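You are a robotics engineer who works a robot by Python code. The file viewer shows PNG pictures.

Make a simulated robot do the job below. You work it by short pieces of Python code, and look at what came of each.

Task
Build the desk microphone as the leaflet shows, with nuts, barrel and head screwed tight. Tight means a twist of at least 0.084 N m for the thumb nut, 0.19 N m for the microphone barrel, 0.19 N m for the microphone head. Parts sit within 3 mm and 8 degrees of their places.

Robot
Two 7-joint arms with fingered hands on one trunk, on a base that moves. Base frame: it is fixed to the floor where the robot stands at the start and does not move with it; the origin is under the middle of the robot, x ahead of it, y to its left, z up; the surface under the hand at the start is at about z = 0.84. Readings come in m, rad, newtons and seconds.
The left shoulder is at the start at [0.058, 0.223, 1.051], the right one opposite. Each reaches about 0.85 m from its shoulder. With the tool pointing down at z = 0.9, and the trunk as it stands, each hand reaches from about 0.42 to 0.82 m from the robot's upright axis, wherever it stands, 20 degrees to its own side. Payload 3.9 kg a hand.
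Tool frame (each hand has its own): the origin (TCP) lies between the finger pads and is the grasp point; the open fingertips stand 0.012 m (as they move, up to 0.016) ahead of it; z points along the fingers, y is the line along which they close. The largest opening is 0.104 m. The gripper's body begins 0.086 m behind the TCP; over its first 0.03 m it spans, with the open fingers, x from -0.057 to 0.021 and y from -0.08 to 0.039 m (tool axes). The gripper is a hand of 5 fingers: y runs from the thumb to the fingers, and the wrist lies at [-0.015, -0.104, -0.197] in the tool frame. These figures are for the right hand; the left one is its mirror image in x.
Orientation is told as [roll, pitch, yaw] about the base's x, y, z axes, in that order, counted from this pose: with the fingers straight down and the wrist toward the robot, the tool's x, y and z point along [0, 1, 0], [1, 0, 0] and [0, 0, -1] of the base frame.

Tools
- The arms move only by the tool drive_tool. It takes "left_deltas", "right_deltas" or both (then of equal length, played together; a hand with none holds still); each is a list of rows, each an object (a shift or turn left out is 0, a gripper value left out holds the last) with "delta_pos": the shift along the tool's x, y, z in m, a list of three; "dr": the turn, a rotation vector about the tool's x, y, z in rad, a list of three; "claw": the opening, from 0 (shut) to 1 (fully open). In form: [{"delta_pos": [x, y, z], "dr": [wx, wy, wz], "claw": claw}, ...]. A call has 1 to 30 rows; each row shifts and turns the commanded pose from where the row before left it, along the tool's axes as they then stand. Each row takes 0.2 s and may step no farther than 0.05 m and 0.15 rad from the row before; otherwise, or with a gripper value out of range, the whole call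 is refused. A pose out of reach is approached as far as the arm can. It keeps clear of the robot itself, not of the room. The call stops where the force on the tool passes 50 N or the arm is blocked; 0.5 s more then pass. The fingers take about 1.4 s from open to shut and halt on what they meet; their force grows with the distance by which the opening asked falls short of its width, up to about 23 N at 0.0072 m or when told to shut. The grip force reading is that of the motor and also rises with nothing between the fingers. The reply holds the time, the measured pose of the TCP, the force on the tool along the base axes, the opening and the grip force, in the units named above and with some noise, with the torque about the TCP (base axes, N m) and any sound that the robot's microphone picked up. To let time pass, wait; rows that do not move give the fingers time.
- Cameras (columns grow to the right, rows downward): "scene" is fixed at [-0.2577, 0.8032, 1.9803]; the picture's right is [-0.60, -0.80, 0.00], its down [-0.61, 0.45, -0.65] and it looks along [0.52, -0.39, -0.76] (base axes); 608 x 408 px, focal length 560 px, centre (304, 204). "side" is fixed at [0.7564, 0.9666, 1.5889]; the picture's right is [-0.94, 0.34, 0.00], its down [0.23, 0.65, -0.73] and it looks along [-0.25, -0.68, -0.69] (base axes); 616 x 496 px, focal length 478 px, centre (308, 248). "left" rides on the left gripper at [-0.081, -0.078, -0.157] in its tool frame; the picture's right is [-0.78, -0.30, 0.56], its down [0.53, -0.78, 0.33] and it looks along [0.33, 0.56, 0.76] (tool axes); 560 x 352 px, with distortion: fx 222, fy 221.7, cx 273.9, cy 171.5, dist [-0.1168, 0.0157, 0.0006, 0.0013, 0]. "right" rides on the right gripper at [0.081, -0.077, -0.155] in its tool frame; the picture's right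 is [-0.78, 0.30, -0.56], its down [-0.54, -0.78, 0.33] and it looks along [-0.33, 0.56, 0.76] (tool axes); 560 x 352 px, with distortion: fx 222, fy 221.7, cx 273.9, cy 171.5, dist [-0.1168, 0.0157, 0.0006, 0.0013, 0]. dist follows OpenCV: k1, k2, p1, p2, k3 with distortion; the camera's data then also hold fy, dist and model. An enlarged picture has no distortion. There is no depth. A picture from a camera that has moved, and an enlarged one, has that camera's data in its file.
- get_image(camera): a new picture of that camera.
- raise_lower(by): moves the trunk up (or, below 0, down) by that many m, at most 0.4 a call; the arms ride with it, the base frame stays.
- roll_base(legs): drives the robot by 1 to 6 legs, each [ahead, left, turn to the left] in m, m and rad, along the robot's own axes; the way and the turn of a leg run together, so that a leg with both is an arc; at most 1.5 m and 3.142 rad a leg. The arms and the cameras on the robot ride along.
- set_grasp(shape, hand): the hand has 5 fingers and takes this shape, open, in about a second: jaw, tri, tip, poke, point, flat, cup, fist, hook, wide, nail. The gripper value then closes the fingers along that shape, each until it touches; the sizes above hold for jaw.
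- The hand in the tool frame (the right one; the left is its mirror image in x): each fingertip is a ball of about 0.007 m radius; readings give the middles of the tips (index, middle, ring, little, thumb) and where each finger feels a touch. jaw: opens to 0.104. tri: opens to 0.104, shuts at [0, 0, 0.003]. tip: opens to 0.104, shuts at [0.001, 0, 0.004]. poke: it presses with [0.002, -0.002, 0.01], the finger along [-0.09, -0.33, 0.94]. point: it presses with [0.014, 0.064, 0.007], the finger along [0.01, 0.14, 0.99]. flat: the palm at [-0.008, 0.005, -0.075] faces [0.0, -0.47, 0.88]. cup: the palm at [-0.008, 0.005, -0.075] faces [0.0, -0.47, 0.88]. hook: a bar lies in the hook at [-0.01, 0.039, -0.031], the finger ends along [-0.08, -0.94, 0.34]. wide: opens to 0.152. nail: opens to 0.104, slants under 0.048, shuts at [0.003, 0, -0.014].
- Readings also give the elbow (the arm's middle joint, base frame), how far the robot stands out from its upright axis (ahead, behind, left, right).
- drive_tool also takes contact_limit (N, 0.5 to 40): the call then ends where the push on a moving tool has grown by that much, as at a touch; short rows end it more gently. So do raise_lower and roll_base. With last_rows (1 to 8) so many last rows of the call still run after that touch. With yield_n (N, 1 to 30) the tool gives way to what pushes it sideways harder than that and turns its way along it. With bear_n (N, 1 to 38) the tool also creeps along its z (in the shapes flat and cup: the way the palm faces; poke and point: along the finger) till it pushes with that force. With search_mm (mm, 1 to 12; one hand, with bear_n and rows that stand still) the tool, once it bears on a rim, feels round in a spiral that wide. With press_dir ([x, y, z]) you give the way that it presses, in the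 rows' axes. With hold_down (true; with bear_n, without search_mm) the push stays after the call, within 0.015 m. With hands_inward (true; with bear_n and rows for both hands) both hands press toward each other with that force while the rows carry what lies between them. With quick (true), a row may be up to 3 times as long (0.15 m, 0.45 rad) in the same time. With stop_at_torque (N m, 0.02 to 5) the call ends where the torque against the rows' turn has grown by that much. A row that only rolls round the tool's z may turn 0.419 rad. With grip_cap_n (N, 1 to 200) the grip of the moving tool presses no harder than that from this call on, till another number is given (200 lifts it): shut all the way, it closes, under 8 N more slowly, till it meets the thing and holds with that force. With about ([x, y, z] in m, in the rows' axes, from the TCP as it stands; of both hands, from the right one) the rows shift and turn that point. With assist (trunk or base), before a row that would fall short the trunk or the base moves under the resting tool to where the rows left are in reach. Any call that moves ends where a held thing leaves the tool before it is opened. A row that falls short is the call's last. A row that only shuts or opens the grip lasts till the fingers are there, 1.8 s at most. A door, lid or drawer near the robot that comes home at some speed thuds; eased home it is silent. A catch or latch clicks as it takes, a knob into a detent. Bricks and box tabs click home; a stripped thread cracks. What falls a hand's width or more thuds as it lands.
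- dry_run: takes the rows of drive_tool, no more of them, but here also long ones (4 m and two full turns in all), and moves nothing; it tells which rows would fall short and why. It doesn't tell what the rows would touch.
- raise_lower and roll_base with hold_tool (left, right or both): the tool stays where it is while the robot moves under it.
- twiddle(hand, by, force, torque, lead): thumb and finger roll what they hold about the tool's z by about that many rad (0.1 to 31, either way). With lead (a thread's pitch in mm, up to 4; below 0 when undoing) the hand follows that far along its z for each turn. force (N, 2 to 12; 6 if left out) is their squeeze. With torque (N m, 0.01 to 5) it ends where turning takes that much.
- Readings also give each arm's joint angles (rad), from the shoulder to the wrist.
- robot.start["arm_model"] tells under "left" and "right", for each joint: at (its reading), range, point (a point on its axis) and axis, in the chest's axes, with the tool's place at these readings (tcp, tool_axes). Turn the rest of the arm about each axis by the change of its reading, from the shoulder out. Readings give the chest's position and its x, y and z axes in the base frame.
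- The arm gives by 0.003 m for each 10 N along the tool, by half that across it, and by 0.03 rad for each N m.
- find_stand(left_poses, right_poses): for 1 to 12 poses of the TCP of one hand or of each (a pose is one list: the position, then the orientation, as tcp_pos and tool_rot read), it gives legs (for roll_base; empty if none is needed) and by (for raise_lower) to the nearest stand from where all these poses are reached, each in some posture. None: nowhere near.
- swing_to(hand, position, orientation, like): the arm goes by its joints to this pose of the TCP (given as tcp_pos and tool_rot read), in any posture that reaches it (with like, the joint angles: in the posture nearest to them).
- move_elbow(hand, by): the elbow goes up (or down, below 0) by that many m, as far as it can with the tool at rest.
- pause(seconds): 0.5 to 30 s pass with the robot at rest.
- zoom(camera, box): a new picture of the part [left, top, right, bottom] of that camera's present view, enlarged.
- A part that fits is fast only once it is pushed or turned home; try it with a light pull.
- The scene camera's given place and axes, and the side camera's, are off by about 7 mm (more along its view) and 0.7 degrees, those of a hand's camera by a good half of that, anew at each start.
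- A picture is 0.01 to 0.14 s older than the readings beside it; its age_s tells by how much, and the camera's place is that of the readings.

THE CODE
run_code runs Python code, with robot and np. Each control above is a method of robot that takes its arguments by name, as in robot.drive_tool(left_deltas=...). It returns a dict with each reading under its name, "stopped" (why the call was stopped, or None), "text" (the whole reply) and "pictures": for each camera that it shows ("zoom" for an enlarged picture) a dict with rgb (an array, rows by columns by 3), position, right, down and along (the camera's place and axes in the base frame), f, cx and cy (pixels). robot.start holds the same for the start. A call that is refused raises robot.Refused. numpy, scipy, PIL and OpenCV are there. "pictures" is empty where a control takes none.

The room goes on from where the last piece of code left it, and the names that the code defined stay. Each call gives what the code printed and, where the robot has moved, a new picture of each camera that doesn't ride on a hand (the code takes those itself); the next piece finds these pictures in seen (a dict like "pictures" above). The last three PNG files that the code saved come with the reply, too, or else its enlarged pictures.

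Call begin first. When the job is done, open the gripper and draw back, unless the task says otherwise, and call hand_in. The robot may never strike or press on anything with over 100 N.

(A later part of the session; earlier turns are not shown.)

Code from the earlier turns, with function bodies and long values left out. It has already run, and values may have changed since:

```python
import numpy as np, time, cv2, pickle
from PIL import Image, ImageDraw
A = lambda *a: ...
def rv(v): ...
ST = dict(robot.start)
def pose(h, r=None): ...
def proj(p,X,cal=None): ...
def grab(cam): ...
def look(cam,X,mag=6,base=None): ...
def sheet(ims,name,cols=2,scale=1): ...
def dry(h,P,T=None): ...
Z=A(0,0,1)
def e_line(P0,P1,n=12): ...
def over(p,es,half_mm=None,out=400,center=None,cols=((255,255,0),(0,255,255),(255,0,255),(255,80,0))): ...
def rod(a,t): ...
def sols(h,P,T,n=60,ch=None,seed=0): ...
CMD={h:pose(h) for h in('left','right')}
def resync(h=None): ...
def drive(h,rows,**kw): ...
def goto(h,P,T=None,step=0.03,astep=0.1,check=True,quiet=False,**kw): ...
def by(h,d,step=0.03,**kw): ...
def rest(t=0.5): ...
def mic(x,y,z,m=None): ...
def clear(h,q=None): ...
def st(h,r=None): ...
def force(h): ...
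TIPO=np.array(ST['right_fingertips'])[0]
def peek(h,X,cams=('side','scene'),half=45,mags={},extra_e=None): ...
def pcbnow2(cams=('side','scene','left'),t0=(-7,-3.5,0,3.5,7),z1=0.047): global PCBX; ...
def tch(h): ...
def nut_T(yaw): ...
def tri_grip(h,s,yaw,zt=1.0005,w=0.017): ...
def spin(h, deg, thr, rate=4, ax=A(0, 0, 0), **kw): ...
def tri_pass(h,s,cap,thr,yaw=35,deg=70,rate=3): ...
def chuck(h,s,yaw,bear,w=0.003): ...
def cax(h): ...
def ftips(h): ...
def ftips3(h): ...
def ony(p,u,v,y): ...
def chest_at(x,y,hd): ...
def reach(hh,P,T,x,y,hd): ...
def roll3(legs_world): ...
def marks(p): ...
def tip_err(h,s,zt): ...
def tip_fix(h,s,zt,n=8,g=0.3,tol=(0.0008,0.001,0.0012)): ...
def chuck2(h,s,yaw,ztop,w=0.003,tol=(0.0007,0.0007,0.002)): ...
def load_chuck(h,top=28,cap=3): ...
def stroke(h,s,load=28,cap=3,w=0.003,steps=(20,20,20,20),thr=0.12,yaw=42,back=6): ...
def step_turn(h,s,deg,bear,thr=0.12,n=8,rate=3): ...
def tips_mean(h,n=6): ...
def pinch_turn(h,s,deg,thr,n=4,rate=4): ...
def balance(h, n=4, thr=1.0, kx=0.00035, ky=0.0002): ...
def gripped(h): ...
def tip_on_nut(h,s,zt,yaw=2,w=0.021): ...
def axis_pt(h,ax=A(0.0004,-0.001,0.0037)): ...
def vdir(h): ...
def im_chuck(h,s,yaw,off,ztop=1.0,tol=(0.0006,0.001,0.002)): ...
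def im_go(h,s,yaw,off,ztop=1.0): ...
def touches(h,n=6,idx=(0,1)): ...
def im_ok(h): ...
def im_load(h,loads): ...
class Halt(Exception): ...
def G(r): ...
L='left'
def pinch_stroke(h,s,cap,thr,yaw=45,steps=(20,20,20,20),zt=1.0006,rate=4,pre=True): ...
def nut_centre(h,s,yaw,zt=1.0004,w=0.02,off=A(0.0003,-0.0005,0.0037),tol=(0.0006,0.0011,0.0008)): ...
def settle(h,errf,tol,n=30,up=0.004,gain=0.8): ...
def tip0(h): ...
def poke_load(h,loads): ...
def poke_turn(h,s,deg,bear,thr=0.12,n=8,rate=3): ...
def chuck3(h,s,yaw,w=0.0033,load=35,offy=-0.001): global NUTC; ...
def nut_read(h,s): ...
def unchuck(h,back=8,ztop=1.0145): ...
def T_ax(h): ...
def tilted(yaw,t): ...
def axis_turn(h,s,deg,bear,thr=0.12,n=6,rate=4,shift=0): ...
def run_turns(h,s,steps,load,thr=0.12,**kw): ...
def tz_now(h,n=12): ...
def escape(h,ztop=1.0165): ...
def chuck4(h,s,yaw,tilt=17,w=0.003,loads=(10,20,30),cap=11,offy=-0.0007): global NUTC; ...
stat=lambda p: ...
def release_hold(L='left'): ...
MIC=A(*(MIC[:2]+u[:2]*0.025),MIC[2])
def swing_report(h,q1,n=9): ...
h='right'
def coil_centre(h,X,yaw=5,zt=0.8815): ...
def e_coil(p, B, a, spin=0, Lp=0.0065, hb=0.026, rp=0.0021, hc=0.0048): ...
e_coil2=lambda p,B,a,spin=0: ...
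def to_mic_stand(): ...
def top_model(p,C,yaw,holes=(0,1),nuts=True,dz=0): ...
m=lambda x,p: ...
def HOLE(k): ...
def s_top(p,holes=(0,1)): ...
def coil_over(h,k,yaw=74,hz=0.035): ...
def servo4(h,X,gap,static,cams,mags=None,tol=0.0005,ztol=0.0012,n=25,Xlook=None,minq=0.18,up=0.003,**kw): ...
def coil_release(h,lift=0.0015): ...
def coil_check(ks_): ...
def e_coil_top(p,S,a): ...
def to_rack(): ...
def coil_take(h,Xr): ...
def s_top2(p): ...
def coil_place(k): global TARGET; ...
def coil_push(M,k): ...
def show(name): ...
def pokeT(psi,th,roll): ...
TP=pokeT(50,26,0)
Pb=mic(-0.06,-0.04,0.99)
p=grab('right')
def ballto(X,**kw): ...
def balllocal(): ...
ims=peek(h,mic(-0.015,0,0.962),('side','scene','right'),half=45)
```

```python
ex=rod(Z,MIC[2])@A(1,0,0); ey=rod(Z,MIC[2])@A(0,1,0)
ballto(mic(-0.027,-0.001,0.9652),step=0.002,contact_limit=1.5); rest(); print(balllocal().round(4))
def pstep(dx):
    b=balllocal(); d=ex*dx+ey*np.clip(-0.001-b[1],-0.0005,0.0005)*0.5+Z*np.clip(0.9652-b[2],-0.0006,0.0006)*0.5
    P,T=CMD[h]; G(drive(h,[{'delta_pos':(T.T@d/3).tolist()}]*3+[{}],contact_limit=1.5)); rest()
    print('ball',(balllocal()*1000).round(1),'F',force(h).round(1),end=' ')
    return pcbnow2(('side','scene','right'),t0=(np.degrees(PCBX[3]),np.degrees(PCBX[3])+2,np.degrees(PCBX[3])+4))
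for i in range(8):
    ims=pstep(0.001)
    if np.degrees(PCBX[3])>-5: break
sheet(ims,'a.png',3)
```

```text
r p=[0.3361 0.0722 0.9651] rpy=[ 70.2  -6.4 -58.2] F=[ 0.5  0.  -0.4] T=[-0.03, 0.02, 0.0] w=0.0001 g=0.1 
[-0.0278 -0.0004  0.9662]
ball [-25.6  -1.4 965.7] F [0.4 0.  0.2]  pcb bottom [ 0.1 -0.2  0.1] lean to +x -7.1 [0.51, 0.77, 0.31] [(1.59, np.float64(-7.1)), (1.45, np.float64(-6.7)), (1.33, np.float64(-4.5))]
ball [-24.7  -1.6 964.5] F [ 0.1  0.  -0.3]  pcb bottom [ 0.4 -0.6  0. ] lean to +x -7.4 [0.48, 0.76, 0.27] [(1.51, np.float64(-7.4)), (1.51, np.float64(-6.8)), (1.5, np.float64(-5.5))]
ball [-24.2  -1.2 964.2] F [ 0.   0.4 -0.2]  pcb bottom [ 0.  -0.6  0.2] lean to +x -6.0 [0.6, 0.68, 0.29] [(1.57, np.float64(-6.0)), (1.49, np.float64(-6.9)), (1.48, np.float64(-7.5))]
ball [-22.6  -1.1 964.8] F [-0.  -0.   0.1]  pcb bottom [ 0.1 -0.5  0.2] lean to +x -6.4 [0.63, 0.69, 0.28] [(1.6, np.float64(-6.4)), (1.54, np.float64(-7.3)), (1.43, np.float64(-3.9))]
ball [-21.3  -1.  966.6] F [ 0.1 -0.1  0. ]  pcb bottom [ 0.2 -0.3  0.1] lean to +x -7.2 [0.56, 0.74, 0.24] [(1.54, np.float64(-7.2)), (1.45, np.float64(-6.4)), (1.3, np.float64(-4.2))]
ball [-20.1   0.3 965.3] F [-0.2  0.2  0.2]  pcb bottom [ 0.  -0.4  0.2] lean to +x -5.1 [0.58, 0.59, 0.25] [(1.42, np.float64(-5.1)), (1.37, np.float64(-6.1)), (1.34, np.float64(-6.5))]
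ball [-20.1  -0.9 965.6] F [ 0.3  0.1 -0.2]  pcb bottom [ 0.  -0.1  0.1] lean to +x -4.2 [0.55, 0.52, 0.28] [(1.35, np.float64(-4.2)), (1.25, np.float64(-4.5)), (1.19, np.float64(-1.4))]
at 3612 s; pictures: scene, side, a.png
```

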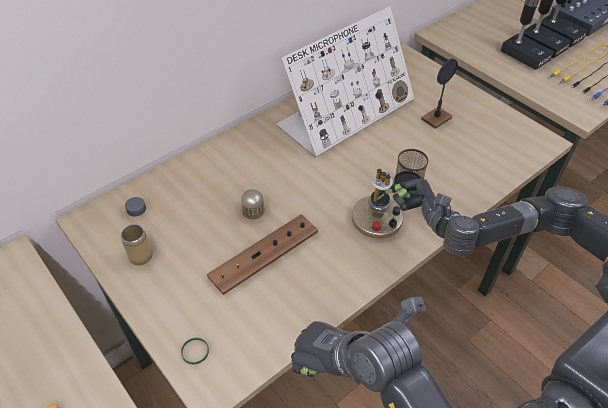

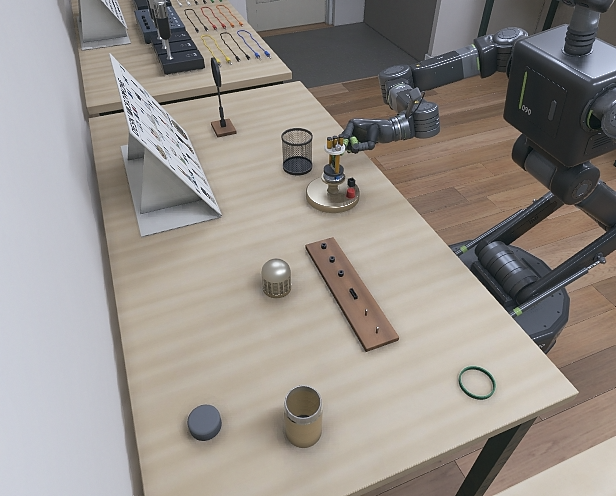

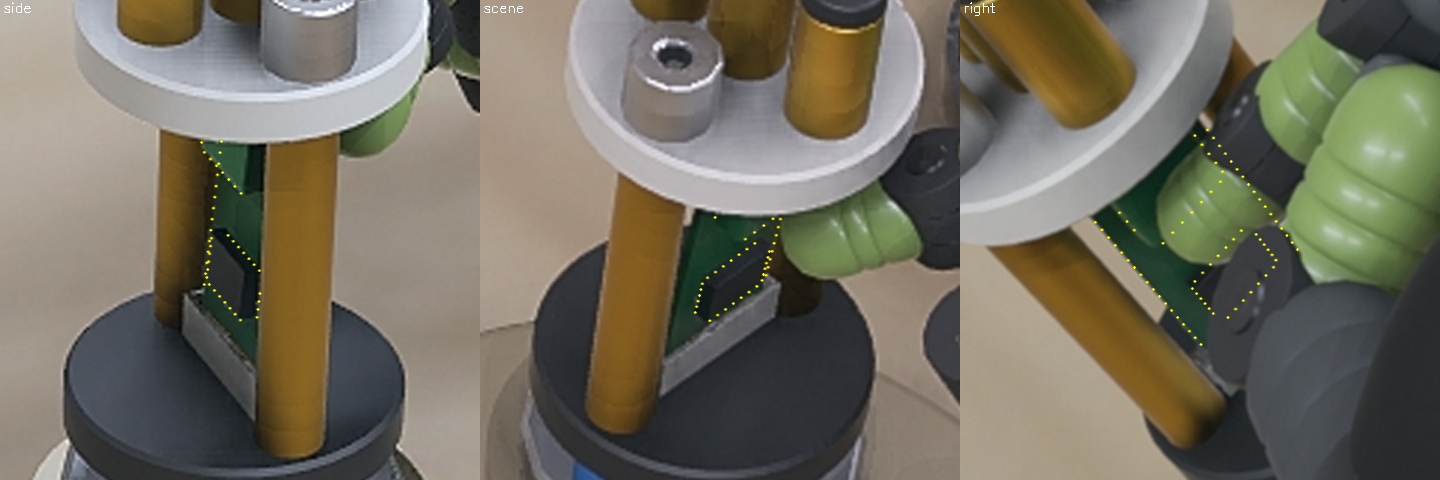

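```python
for i in range(8):
    ims=pstep(0.0005)
    if np.degrees(PCBX[3])>-1.4: break
sheet(ims,'a.png',3)
```

```text
ball [-19.9   0.8 965.9] F [-0.2  0.2 -0.1]  pcb bottom [ 0.1 -0.1  0.2] lean to +x -4.7 [0.6, 0.55, 0.3] [(1.45, np.float64(-4.7)), (1.19, np.float64(-0.1)), (1.16, np.float64(-2.2))]
ball [-20.9  -1.2 964.8] F [-0.2  0.1 -0. ]  pcb bottom [ 0.3 -0.4  0.1] lean to +x -5.8 [0.5, 0.65, 0.24] [(1.39, np.float64(-5.8)), (1.21, np.float64(-3.9)), (1.13, np.float64(-1.4))]
ball [-19.2  -1.5 964.3] F [0.  0.2 0.1]  pcb bottom [ 0.1 -0.1  0.2] lean to +x -3.9 [0.61, 0.52, 0.32] [(1.45, np.float64(-3.9)), (1.42, np.float64(-4.1)), (1.37, np.float64(-4.5))]
ball [-18.9  -0.6 965.7] F [-0.2  0.3  0. ]  pcb bottom [ 0.1 -0.1  0.1] lean to +x -3.6 [0.59, 0.5, 0.22] [(1.31, np.float64(-3.6)), (1.27, np.float64(-4.1)), (1.06, np.float64(-0.1))]
ball [-17.2  -1.3 964.5] F [0.1 0.1 0.1]  pcb bottom [ 0.5 -0.4  0.1] lean to +x -2.9 [0.59, 0.5, 0.26] [(1.35, np.float64(-2.9)), (1.32, np.float64(-2.4)), (1.21, np.float64(-0.4))]
ball [-17.2  -1.2 964.5] F [ 0.2 -0.1  0.2]  pcb bottom [ 0.5 -0.4  0.1] lean to +x -2.7 [0.54, 0.57, 0.25] [(1.36, np.float64(-2.7)), (1.32, np.float64(-2.3)), (1.15, np.float64(0.1))]
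ball [-17.2  -0.5 966.3] F [-0.2 -0.1  0.1]  pcb bottom [ 0.4 -0.4  0.1] lean to +x 0.5 [0.64, 0.65, 0.27] [(1.56, np.float64(0.5)), (1.48, np.float64(1.1)), (1.32, np.float64(-1.4))]
at 3623 s; pictures: scene, side, a.png
```

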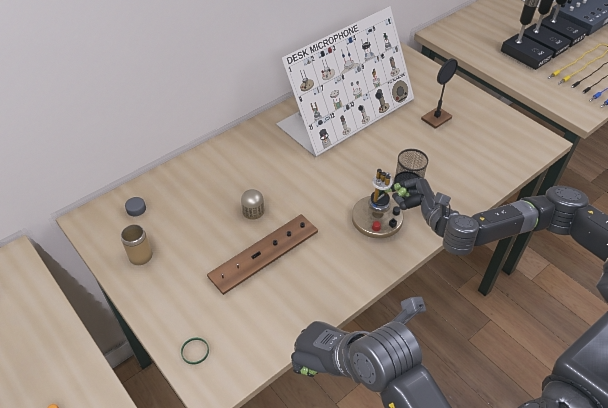

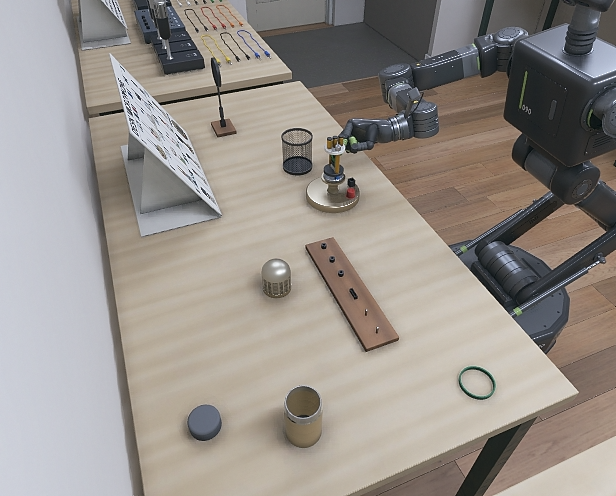

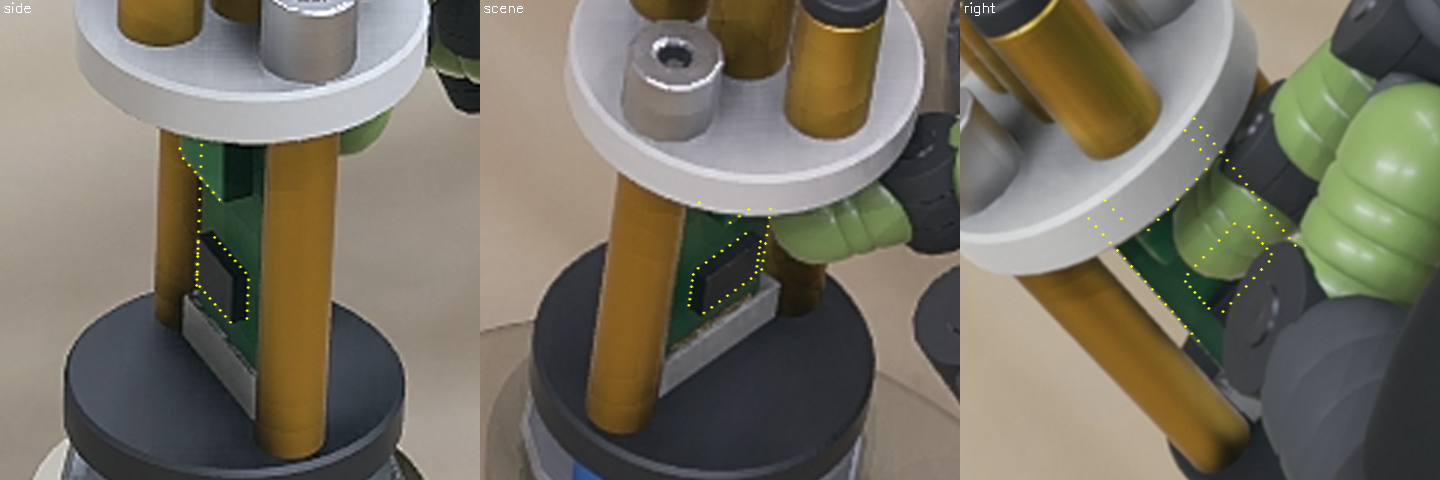

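```python
G(by(h,-ex*0.008+A(0,0,-0.0008),step=0.002)); 
ballto(mic(-0.05,-0.02,0.967),step=0.006); rest(1.0)
ims=pcbnow2(('side','scene','right')); sheet(ims,'a.png',3)
```

```text
r p=[0.3387 0.0733 0.9635] rpy=[ 70.2  -6.4 -58.2] F=[ 0.2  0.3 -1. ] T=[-0.03, 0.0, 0.0] w=0.0001 g=0.1 
r p=[0.3167 0.0515 0.9661] rpy=[ 70.4  -6.9 -58.2] F=[ 0.7 -0.1  0.9] T=[-0.02, -0.01, 0.03] w=0.0001 g=0.1 
 pcb bottom [ 0.2 -0.2  0.3] lean to +x -6.9 [0.54, 0.66, 0.73] [(1.93, np.float64(-6.9)), (1.83, np.float64(-6.5)), (1.36, np.float64(-0.0)), (1.05, np.float64(6.2)), (0.95, np.float64(2.9))]
at 3627 s; pictures: scene, side, a.png
```

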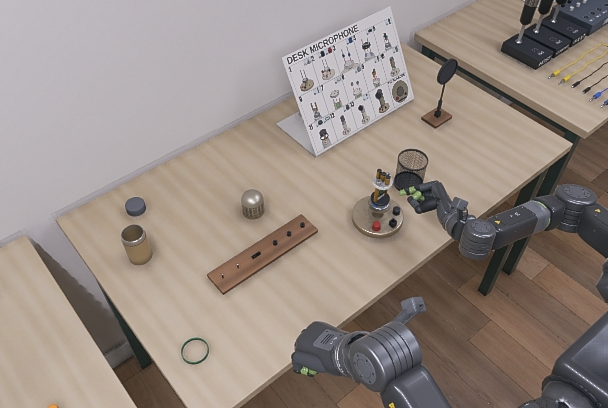

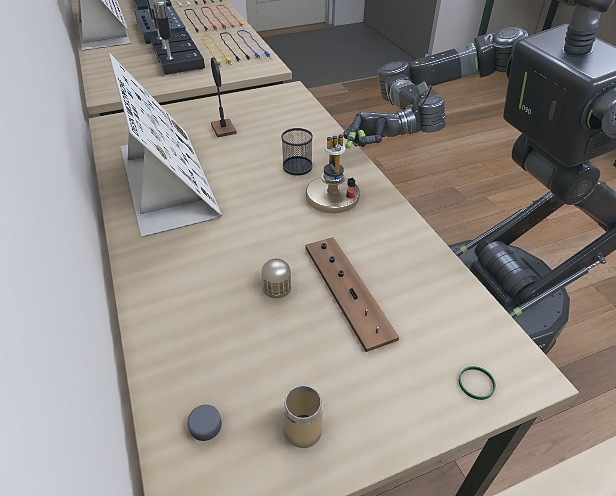

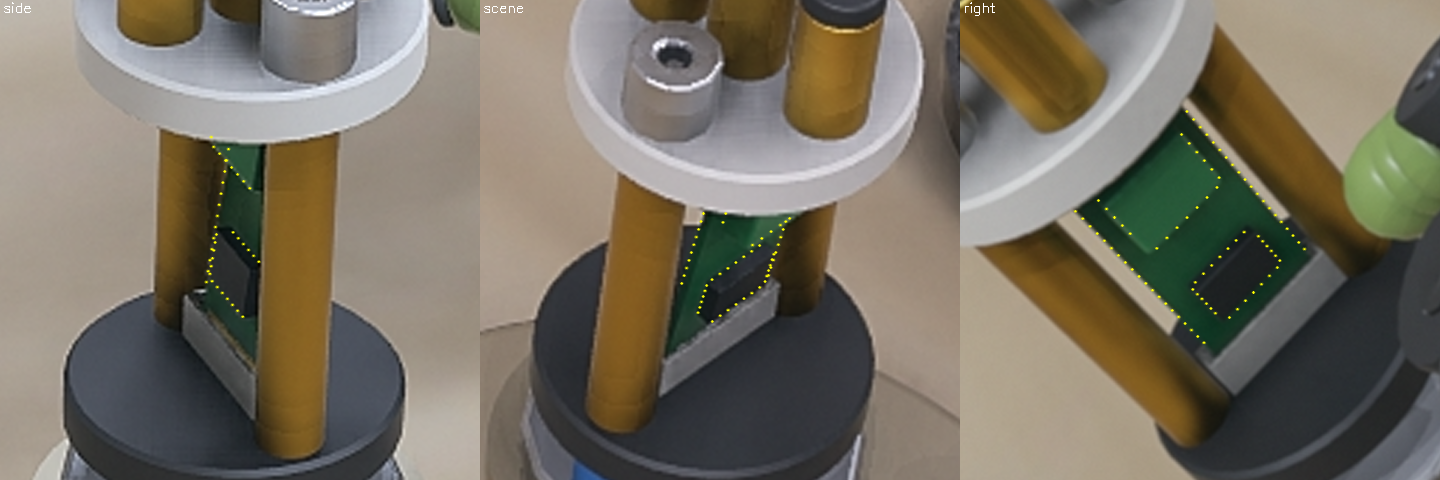

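```python
import io,contextlib
def quiet(f,*a,**k):
    with contextlib.redirect_stdout(io.StringIO()): return f(*a,**k)
def pmeas(t0=(-6,-4,-2,0,2,4)):
    ims=quiet(pcbnow2,('side','scene'),t0=t0); return ims,np.degrees(PCBX[3])
def pstep(dx,zt=0.9662,wait=0.5):
    b=balllocal(); d=ex*dx+ey*np.clip(-0.0005-b[1],-0.0005,0.0005)*0.5+Z*np.clip(zt-b[2],-0.0006,0.0006)*0.5
    P,T=CMD[h]; G(drive(h,[{'delta_pos':(T.T@d/3).tolist()}]*3+[{}],contact_limit=1.5)); rest(wait)
    ims,t=pmeas(); print('ball',(balllocal()*1000).round(1),'F',force(h).round(1),'lean',round(t,1),'bottom',(PCBX[:3]*1000).round(1)); return ims,t
ballto(mic(-0.034,-0.004,0.9665),step=0.004,contact_limit=1.5,quiet=True)
ballto(mic(-0.022,-0.0005,0.9662),step=0.002,contact_limit=1.5,quiet=True); rest()
allims=[]
for i in range(12):
    ims,t=pstep(0.0007 if balllocal()[0]<-0.0185 else 0.0004); allims.append(ims[0])
    if t>-0.5: break
sheet(allims[-8:],'a.png',4)
```

```text
ball [-20.7  -0.4 967.8] F [-0.2  0.4 -0. ] lean -6.2 bottom [ 0.  -0.6  0.2]
ball [-19.8  -0.4 966.1] F [-0.4 -0.1 -0.1] lean -5.9 bottom [ 0.2 -0.4  0.1]
ball [-19.2  -0.2 965.8] F [-0.1 -0.4 -0.2] lean -5.1 bottom [ 0.2 -0.4  0.1]
ball [-18.9  -0.6 967.2] F [-0.1  0.1 -0.2] lean -4.2 bottom [ 0.6 -0.4  0.1]
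ball [-18.2   0.2 965.2] F [ 0.   0.3 -0.2] lean -3.9 bottom [ 0.6 -0.4  0.1]
ball [-18.1  -0.3 966.3] F [-0.5  0.  -0.1] lean -3.0 bottom [ 0.4 -0.3  0.2]
ball [-17.3   0.1 967. ] F [ 0.  -0.3  0. ] lean -3.6 bottom [ 0.6 -0.4  0.1]
ball [-18.9  -1.4 966.7] F [-0.4  0.  -0.1] lean -3.5 bottom [ 0.6 -0.4  0.1]
ball [-18.6  -1.2 966.5] F [0.3 0.1 0.2] lean -2.9 bottom [ 0.6 -0.4  0.1]
ball [-16.3  -0.9 965.8] F [ 0.6 -0.2  0.2] lean -1.9 bottom [ 0.4 -0.5  0.1]
ball [-16.    0.5 964.8] F [-0.8 -0.4 -0.3] lean 1.3 bottom [-0.  -0.4  0.2]
at 3649 s; pictures: scene, side, a.png
```

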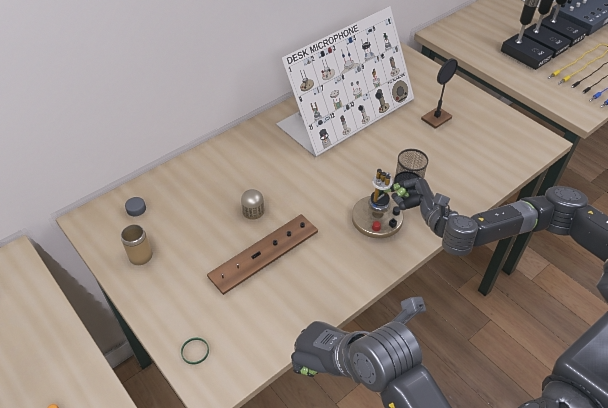

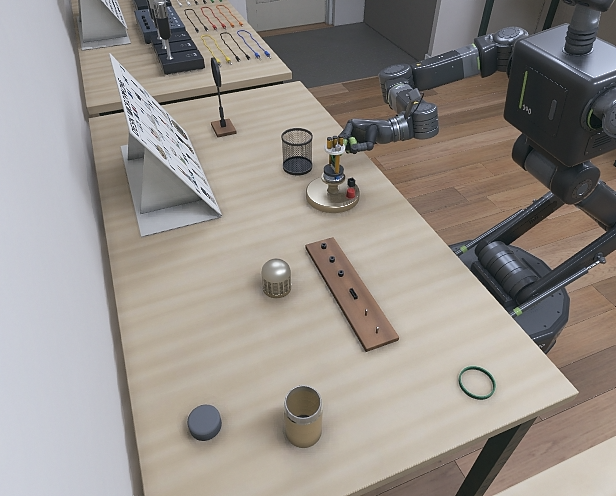

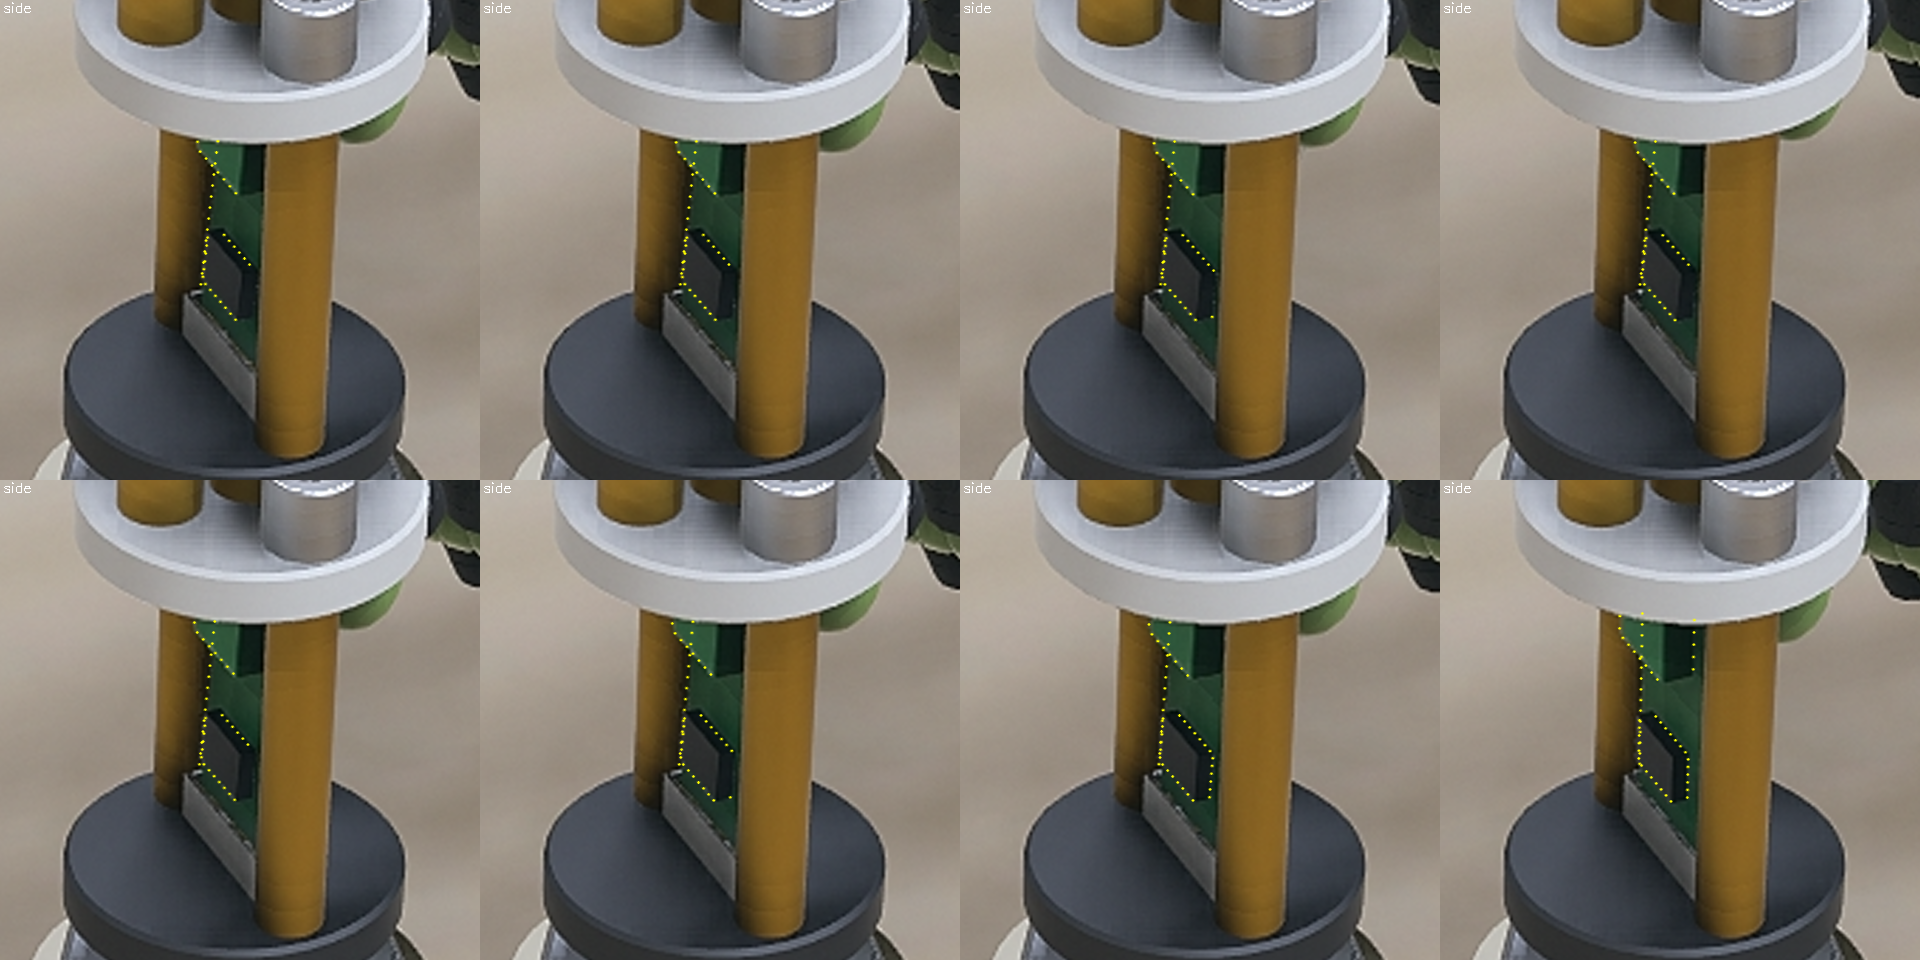

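```python
def edge_x():
    p=look('side',mic(0.005,0.003,0.964),6)
    a=proj(p,mic(0.0098,0.0069,0.9665)); a=np.array(a).ravel(); b=np.array(proj(p,mic(0.0108,0.0069,0.9665))).ravel()
    im=p['rgb'].astype(float); v=int(round(a[1]))+6; u=int(round(a[0]))
    g=im[v-3:v+4,u-25:u+26,1].mean(0)-0.5*im[v-3:v+4,u-25:u+26,0].mean(0); d=-(g[2:]-g[:-2]); i=int(np.argmax(d)); lo=max(i-2,0); w=np.clip(d[lo:i+3],0,None); c=(w*np.arange(lo,lo+len(w))).sum()/w.sum()+1+u-25
    return (c-a[0])/(b[0]-a[0])   # mm toward +x
for i in range(8):
    print(round(edge_x(),2),end=' '); rest(0.5)
print(balllocal().round(4),tch(h))
```

```text
7.4 7.4 7.41 7.42 7.39 7.39 7.4 7.41 [-0.0161  0.0005  0.9648] [None, None, None, None, None]
at 3653 s; pictures: scene, side, 7085_zoom.png, 7087_zoom.png, 7089_zoom.png
```

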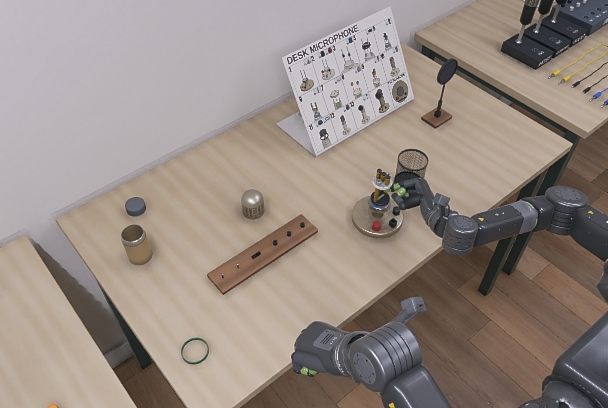

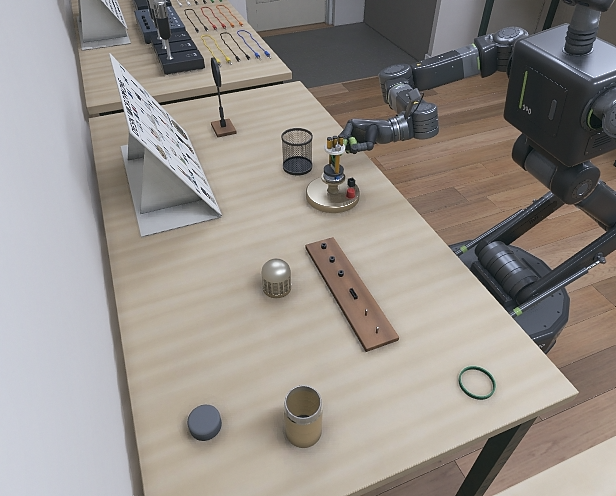

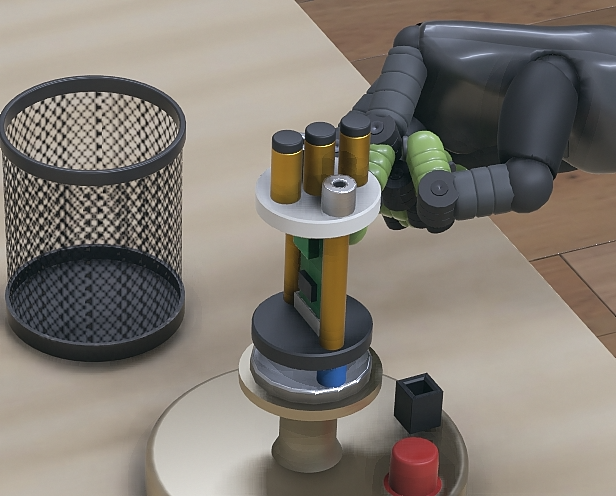

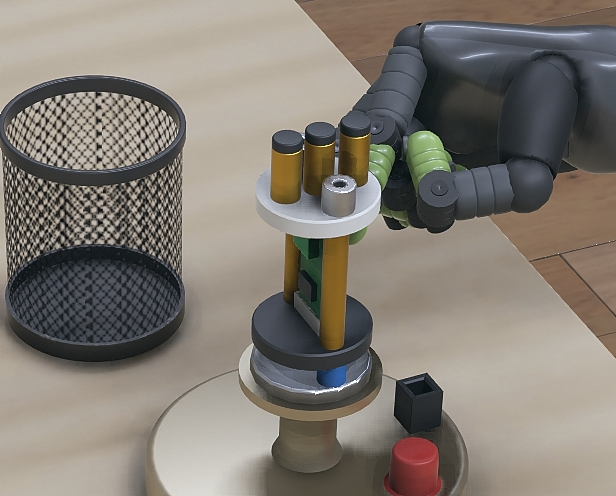

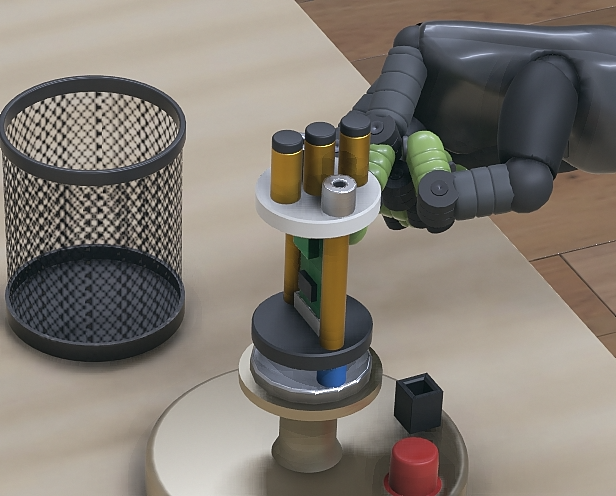

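```python
def edge_x(show_=False):
    p=look('side',mic(0.005,0.003,0.964),6)
    a=np.array(proj(p,mic(0.0098,0.0069,0.9645))).ravel(); b=np.array(proj(p,mic(0.0108,0.0069,0.9645))).ravel()
    im=p['rgb'].astype(float); v=int(round(a[1])); u=int(round(a[0]))
    row=im[v-2:v+3,u-14:u+26].mean(0); g=row[:,1]; green=(row[:,1]>row[:,0]+8)
    if show_: print(a,b-a); print(row.astype(int).tolist()); Image.fromarray(p['rgb'][v-50:v+50,u-50:u+50]).resize((600,600)).save('b.png')
    d=-(g[2:]-g[:-2])*(green[:-2]&(row[:-2,1]>row[:-2,0]+20)); i=int(np.argmax(d)); lo=max(i-2,0); w=np.clip(d[lo:i+3],0,None); c=(w*np.arange(lo,lo+len(w))).sum()/w.sum()+1+u-14
    return (c-a[0])/(b[0]-a[0])
print(edge_x(True))
for i in range(5):
    print(round(edge_x(),2),end=' '); rest(0.5)
```

```text
[301.476 254.732] [-2.2889  0.5735]
[[119, 89, 39], [115, 86, 34], [110, 82, 31], [108, 80, 30], [103, 76, 29], [98, 73, 29], [91, 68, 27], [82, 61, 25], [74, 56, 23], [66, 50, 22], [59, 46, 22], [54, 43, 24], [35, 29, 13], [35, 39, 24], [49, 65, 47], [45, 68, 48], [50, 76, 55], [55, 85, 61], [53, 87, 61], [59, 96, 69], [52, 89, 63], [24, 55, 35], [11, 35, 22], [16, 36, 25], [16, 33, 24], [14, 31, 23], [13, 30, 22], [12, 29, 21], [12, 28, 20], [13, 30, 22], [15, 32, 23], [17, 35, 24], [30, 50, 38], [31, 51, 38], [31, 46, 31], [55, 58, 39], [101, 87, 59], [108, 85, 44], [115, 87, 39], [115, 86, 33]]
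-2.7825840243747617
-2.77 -2.76 -2.76 -2.77 -2.76
at 3655 s; pictures: scene, side, b.png
```

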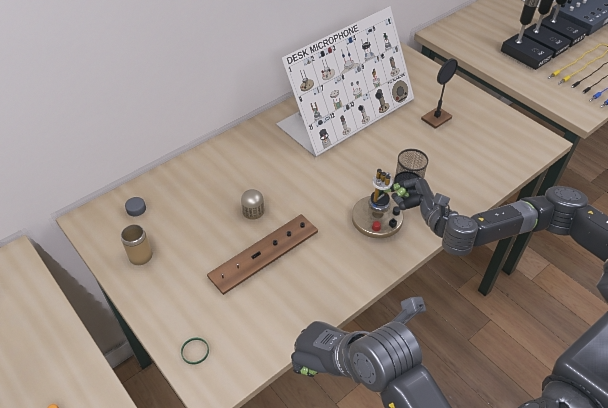

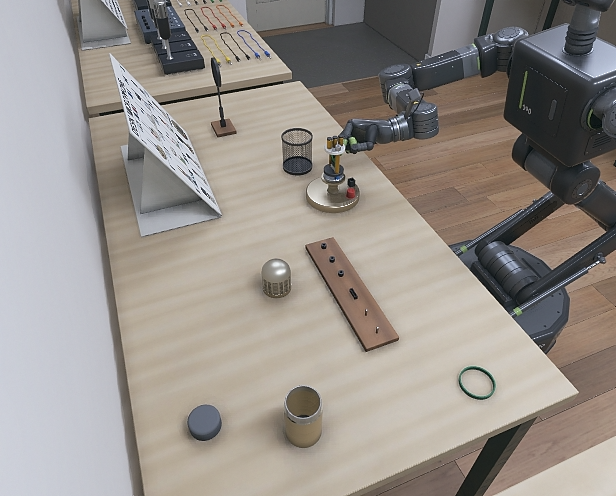

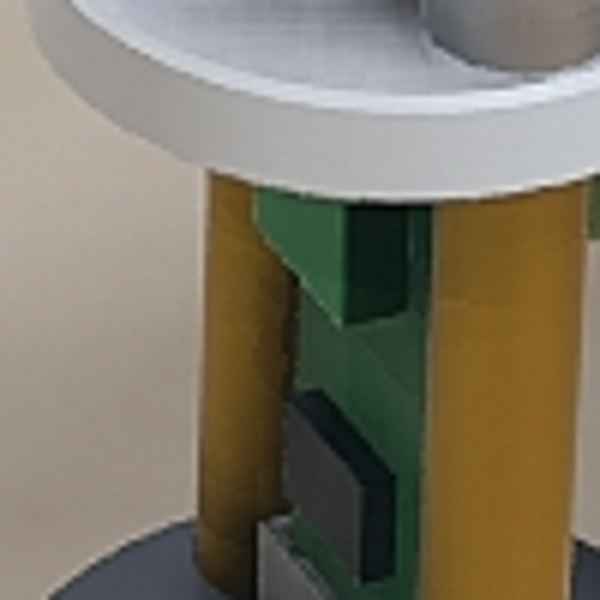

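```python
def bstep(dx,wait=0.6):
    P,T=CMD[h]; G(drive(h,[{'delta_pos':(T.T@(ex*dx)/3).tolist()}]*3+[{}])); rest(wait)
    e=edge_x(); print('ball',(balllocal()*1000).round(1),'edge',round(e,2)); return e
for i in range(6): e=bstep(-0.0007)
ims,t=pmeas(); print(t); sheet(ims,'a.png',2)
```

```text
ball [-16.4   1.  965.4] edge -3.03
ball [-16.8   0.1 965.3] edge -2.95
ball [-18.2  -0.6 964. ] edge -2.95
ball [-19.7  -0.6 966.7] edge -2.95
ball [-20.9  -0.6 965.1] edge -2.95
ball [-21.6   0.8 964.9] edge -2.94
0.919900385756291
at 3665 s; pictures: scene, side, a.png
```

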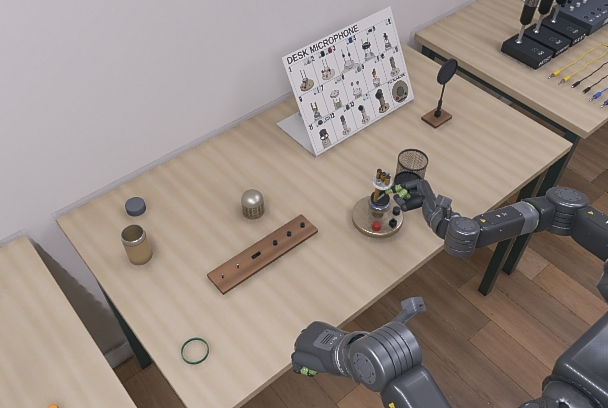

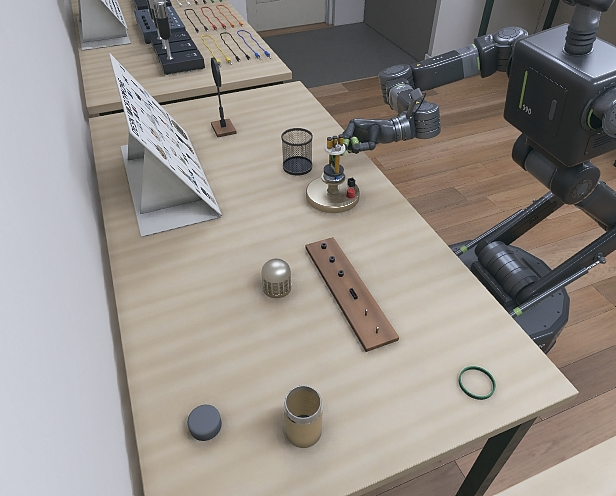

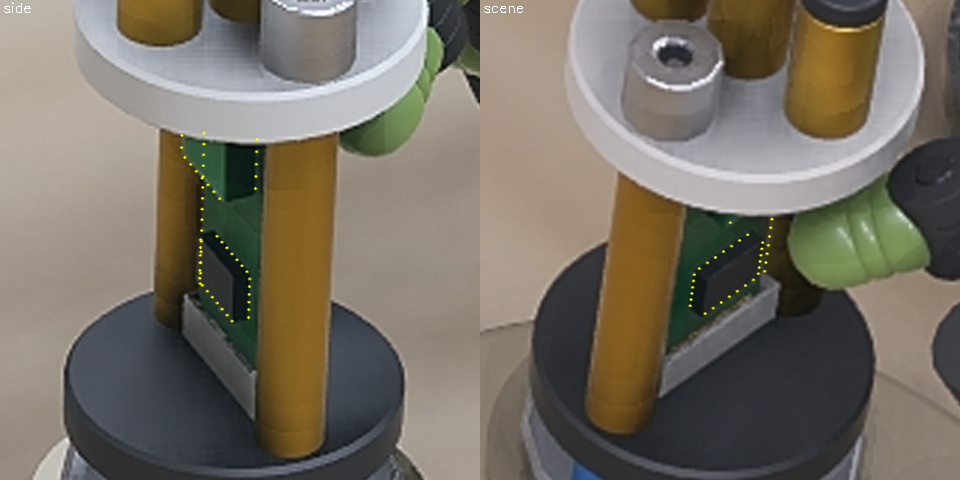

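```python
G(by(h,-ex*0.010,step=0.002)); ballto(mic(-0.06,-0.035,0.975),step=0.006)
G(goto(h,A(0.26,0.0,1.08),TP,step=0.015)); print('edge',edge_x())
ims=[]
for X,half in ((A(0.64,0.63,0.885),60),(A(0.59,0.32,0.875),55),(A(0.785,0.57,0.85),40),(A(0.33,0.654,0.845),40)):
    for c in ('side','scene'):
        p=look(c,X,6); ims.append(over(p,[],half_mm=half,out=470,center=X))
sheet(ims,'a.png',4)
```

```text
r p=[0.3319 0.0728 0.9645] rpy=[ 70.4  -6.9 -58.2] F=[0.5 0.1 0.7] T=[-0.01, 0.02, 0.01] w=0.0001 g=0.0 
r p=[0.3069 0.0366 0.9741] rpy=[ 70.4  -7.  -58.2] F=[-0.9  0.3  0.3] T=[0.0, 0.03, 0.01] w=0.0001 g=0.0 
r p=[ 0.26   -0.0022  1.079 ] rpy=[ 70.   -6.8 -58.3] F=[-0.6  0.2  0.8] T=[-0.01, 0.0, 0.01] w=0.0001 g=0.1 
edge -2.955813923687294
Traceback (most recent call last):
  File "code345", line 6, in <module>
    p=look(c,X,6); ims.append(over(p,[],half_mm=half,out=470,center=X))
                              ~~~~^^^^^^^^^^^^^^^^^^^^^^^^^^^^^^^^^^^^
ValueError: need at least one array to concatenate
at 3671 s; pictures: scene, side, 7130_zoom.png, 7131_zoom.png
```

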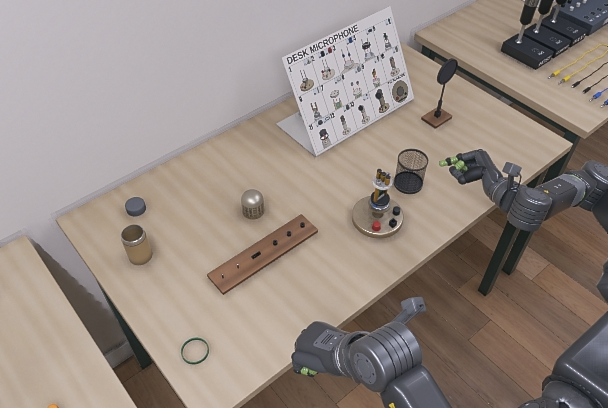

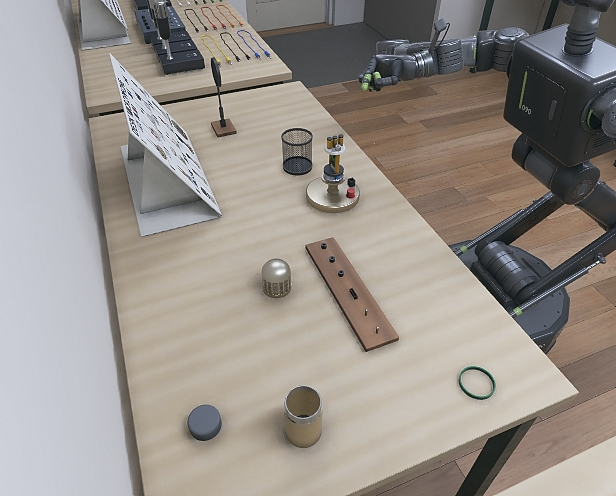

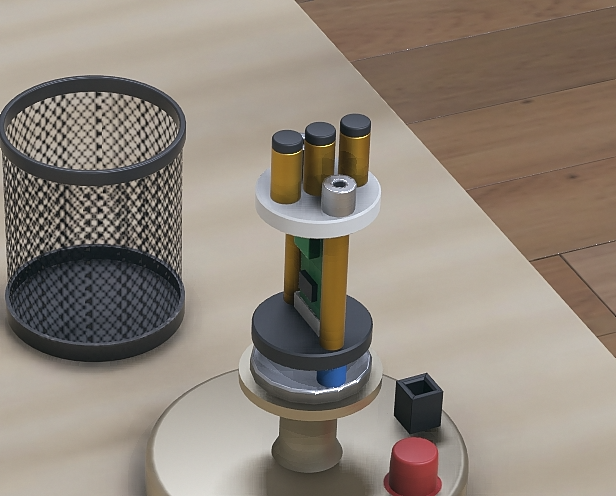

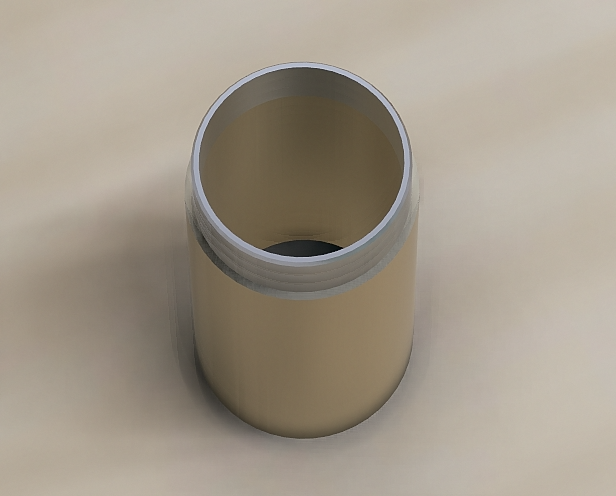

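```python
ims=[]
for X,half in ((A(0.64,0.63,0.885),60),(A(0.59,0.32,0.875),55),(A(0.785,0.57,0.85),40),(A(0.33,0.654,0.845),40)):
    for c in ('side','scene'):
        p=look(c,X,6); ims.append(over(p,[e_line(X,X+Z*0.0001,2)],half_mm=half,out=470,center=X))
sheet(ims,'a.png',4)
for n_ in ['e_circle','e_sides','e_cyl','fit','coarse','over','register','measure','part_edges','adopt','upright']: show(n_)
```

```text
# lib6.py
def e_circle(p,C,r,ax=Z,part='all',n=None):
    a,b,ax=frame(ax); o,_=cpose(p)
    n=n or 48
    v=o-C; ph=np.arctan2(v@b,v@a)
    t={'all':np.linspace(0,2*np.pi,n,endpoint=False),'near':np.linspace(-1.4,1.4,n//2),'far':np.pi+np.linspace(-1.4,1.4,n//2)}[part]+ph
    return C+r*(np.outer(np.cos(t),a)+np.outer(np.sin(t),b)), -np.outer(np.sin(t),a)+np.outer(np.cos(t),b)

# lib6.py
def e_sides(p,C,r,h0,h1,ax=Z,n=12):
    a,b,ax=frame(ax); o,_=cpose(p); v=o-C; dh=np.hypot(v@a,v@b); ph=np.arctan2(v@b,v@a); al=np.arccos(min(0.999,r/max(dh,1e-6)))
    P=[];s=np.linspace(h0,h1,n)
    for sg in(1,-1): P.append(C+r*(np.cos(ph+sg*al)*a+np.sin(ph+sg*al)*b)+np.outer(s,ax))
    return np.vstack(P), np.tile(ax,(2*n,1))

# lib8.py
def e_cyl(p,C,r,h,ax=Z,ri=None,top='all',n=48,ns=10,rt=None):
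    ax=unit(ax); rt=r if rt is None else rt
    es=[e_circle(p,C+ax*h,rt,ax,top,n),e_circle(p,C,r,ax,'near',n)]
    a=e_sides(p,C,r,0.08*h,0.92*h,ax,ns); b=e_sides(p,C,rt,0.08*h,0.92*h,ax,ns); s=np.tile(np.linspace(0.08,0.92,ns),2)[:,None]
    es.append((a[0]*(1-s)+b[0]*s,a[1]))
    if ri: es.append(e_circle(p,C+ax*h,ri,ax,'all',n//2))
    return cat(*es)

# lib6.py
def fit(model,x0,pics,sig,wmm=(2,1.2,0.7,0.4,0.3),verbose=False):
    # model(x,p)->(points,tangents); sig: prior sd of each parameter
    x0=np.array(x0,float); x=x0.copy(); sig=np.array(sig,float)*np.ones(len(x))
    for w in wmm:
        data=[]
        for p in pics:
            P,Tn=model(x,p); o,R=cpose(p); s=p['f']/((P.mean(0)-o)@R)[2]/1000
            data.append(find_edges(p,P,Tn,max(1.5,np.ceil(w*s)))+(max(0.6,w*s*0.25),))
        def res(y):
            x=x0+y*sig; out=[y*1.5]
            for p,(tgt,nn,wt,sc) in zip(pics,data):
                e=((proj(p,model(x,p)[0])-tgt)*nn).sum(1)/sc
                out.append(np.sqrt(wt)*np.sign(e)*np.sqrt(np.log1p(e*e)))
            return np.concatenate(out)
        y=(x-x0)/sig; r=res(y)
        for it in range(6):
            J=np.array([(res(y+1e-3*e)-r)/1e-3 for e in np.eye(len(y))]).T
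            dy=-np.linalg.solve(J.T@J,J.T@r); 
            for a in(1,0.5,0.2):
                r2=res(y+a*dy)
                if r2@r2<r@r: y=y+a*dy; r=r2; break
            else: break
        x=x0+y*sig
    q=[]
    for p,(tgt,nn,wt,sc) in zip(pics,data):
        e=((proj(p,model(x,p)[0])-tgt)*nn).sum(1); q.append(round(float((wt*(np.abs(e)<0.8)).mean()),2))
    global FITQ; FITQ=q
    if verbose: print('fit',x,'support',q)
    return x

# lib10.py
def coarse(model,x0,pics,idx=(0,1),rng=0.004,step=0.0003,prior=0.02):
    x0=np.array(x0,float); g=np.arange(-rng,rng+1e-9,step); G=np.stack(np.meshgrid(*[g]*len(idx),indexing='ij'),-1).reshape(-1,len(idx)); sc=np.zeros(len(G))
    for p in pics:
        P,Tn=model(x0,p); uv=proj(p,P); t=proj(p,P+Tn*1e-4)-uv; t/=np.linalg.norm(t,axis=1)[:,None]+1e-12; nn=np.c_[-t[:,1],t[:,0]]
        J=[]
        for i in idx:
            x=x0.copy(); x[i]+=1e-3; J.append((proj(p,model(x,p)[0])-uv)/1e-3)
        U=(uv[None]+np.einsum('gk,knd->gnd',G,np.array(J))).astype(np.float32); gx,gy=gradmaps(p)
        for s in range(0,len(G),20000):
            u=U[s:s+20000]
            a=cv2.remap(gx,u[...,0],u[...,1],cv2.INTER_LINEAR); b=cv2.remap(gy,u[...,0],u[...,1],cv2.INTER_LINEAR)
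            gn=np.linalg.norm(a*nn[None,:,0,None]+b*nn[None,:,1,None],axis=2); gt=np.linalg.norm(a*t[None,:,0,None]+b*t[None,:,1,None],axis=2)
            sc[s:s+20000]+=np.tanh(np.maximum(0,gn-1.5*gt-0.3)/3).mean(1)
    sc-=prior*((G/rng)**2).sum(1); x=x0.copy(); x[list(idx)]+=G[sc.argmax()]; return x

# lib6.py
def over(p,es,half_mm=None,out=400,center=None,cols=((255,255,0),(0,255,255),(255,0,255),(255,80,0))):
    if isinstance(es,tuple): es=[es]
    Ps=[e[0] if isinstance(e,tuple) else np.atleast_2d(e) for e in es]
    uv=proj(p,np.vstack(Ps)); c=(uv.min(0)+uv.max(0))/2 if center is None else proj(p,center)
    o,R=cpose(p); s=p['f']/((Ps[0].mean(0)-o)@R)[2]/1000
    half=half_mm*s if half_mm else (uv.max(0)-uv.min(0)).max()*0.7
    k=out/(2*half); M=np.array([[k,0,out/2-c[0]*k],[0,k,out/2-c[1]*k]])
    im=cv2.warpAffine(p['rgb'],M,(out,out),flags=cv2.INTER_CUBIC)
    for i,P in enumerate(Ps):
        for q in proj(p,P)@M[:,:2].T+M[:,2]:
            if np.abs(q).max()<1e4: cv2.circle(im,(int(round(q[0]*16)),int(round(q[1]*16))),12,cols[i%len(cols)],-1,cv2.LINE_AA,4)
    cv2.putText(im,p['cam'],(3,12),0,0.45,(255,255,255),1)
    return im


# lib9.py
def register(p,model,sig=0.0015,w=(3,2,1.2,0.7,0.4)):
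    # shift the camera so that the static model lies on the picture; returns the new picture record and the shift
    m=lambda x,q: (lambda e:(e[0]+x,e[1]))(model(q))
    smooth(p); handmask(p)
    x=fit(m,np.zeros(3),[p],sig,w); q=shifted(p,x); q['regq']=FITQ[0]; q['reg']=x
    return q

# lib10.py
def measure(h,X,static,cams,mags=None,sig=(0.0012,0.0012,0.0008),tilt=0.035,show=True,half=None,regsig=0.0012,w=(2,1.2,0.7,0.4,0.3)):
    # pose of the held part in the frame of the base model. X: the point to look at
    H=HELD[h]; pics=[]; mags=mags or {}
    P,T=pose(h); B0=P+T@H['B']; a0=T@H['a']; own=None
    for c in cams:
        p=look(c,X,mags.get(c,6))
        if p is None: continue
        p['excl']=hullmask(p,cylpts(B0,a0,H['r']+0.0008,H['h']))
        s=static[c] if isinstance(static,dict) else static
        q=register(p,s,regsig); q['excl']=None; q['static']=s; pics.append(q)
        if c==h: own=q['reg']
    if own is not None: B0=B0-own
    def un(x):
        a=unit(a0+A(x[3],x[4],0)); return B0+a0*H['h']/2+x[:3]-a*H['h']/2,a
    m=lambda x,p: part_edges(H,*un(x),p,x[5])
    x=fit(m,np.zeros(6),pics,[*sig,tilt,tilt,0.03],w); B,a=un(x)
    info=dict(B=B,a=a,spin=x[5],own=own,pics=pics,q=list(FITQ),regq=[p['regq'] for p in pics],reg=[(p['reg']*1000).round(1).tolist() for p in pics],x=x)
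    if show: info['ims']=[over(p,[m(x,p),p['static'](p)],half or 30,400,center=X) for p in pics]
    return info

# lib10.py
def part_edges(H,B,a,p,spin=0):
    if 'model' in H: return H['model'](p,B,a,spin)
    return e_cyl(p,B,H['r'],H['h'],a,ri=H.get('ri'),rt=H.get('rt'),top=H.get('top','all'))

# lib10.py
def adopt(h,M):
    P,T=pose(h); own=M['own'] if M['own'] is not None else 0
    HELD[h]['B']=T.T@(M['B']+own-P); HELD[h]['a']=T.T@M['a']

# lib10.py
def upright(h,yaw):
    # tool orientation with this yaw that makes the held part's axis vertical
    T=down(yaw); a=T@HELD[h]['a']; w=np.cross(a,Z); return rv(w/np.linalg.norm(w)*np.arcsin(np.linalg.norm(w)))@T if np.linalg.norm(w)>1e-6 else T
at 3671 s; pictures: a.png
```

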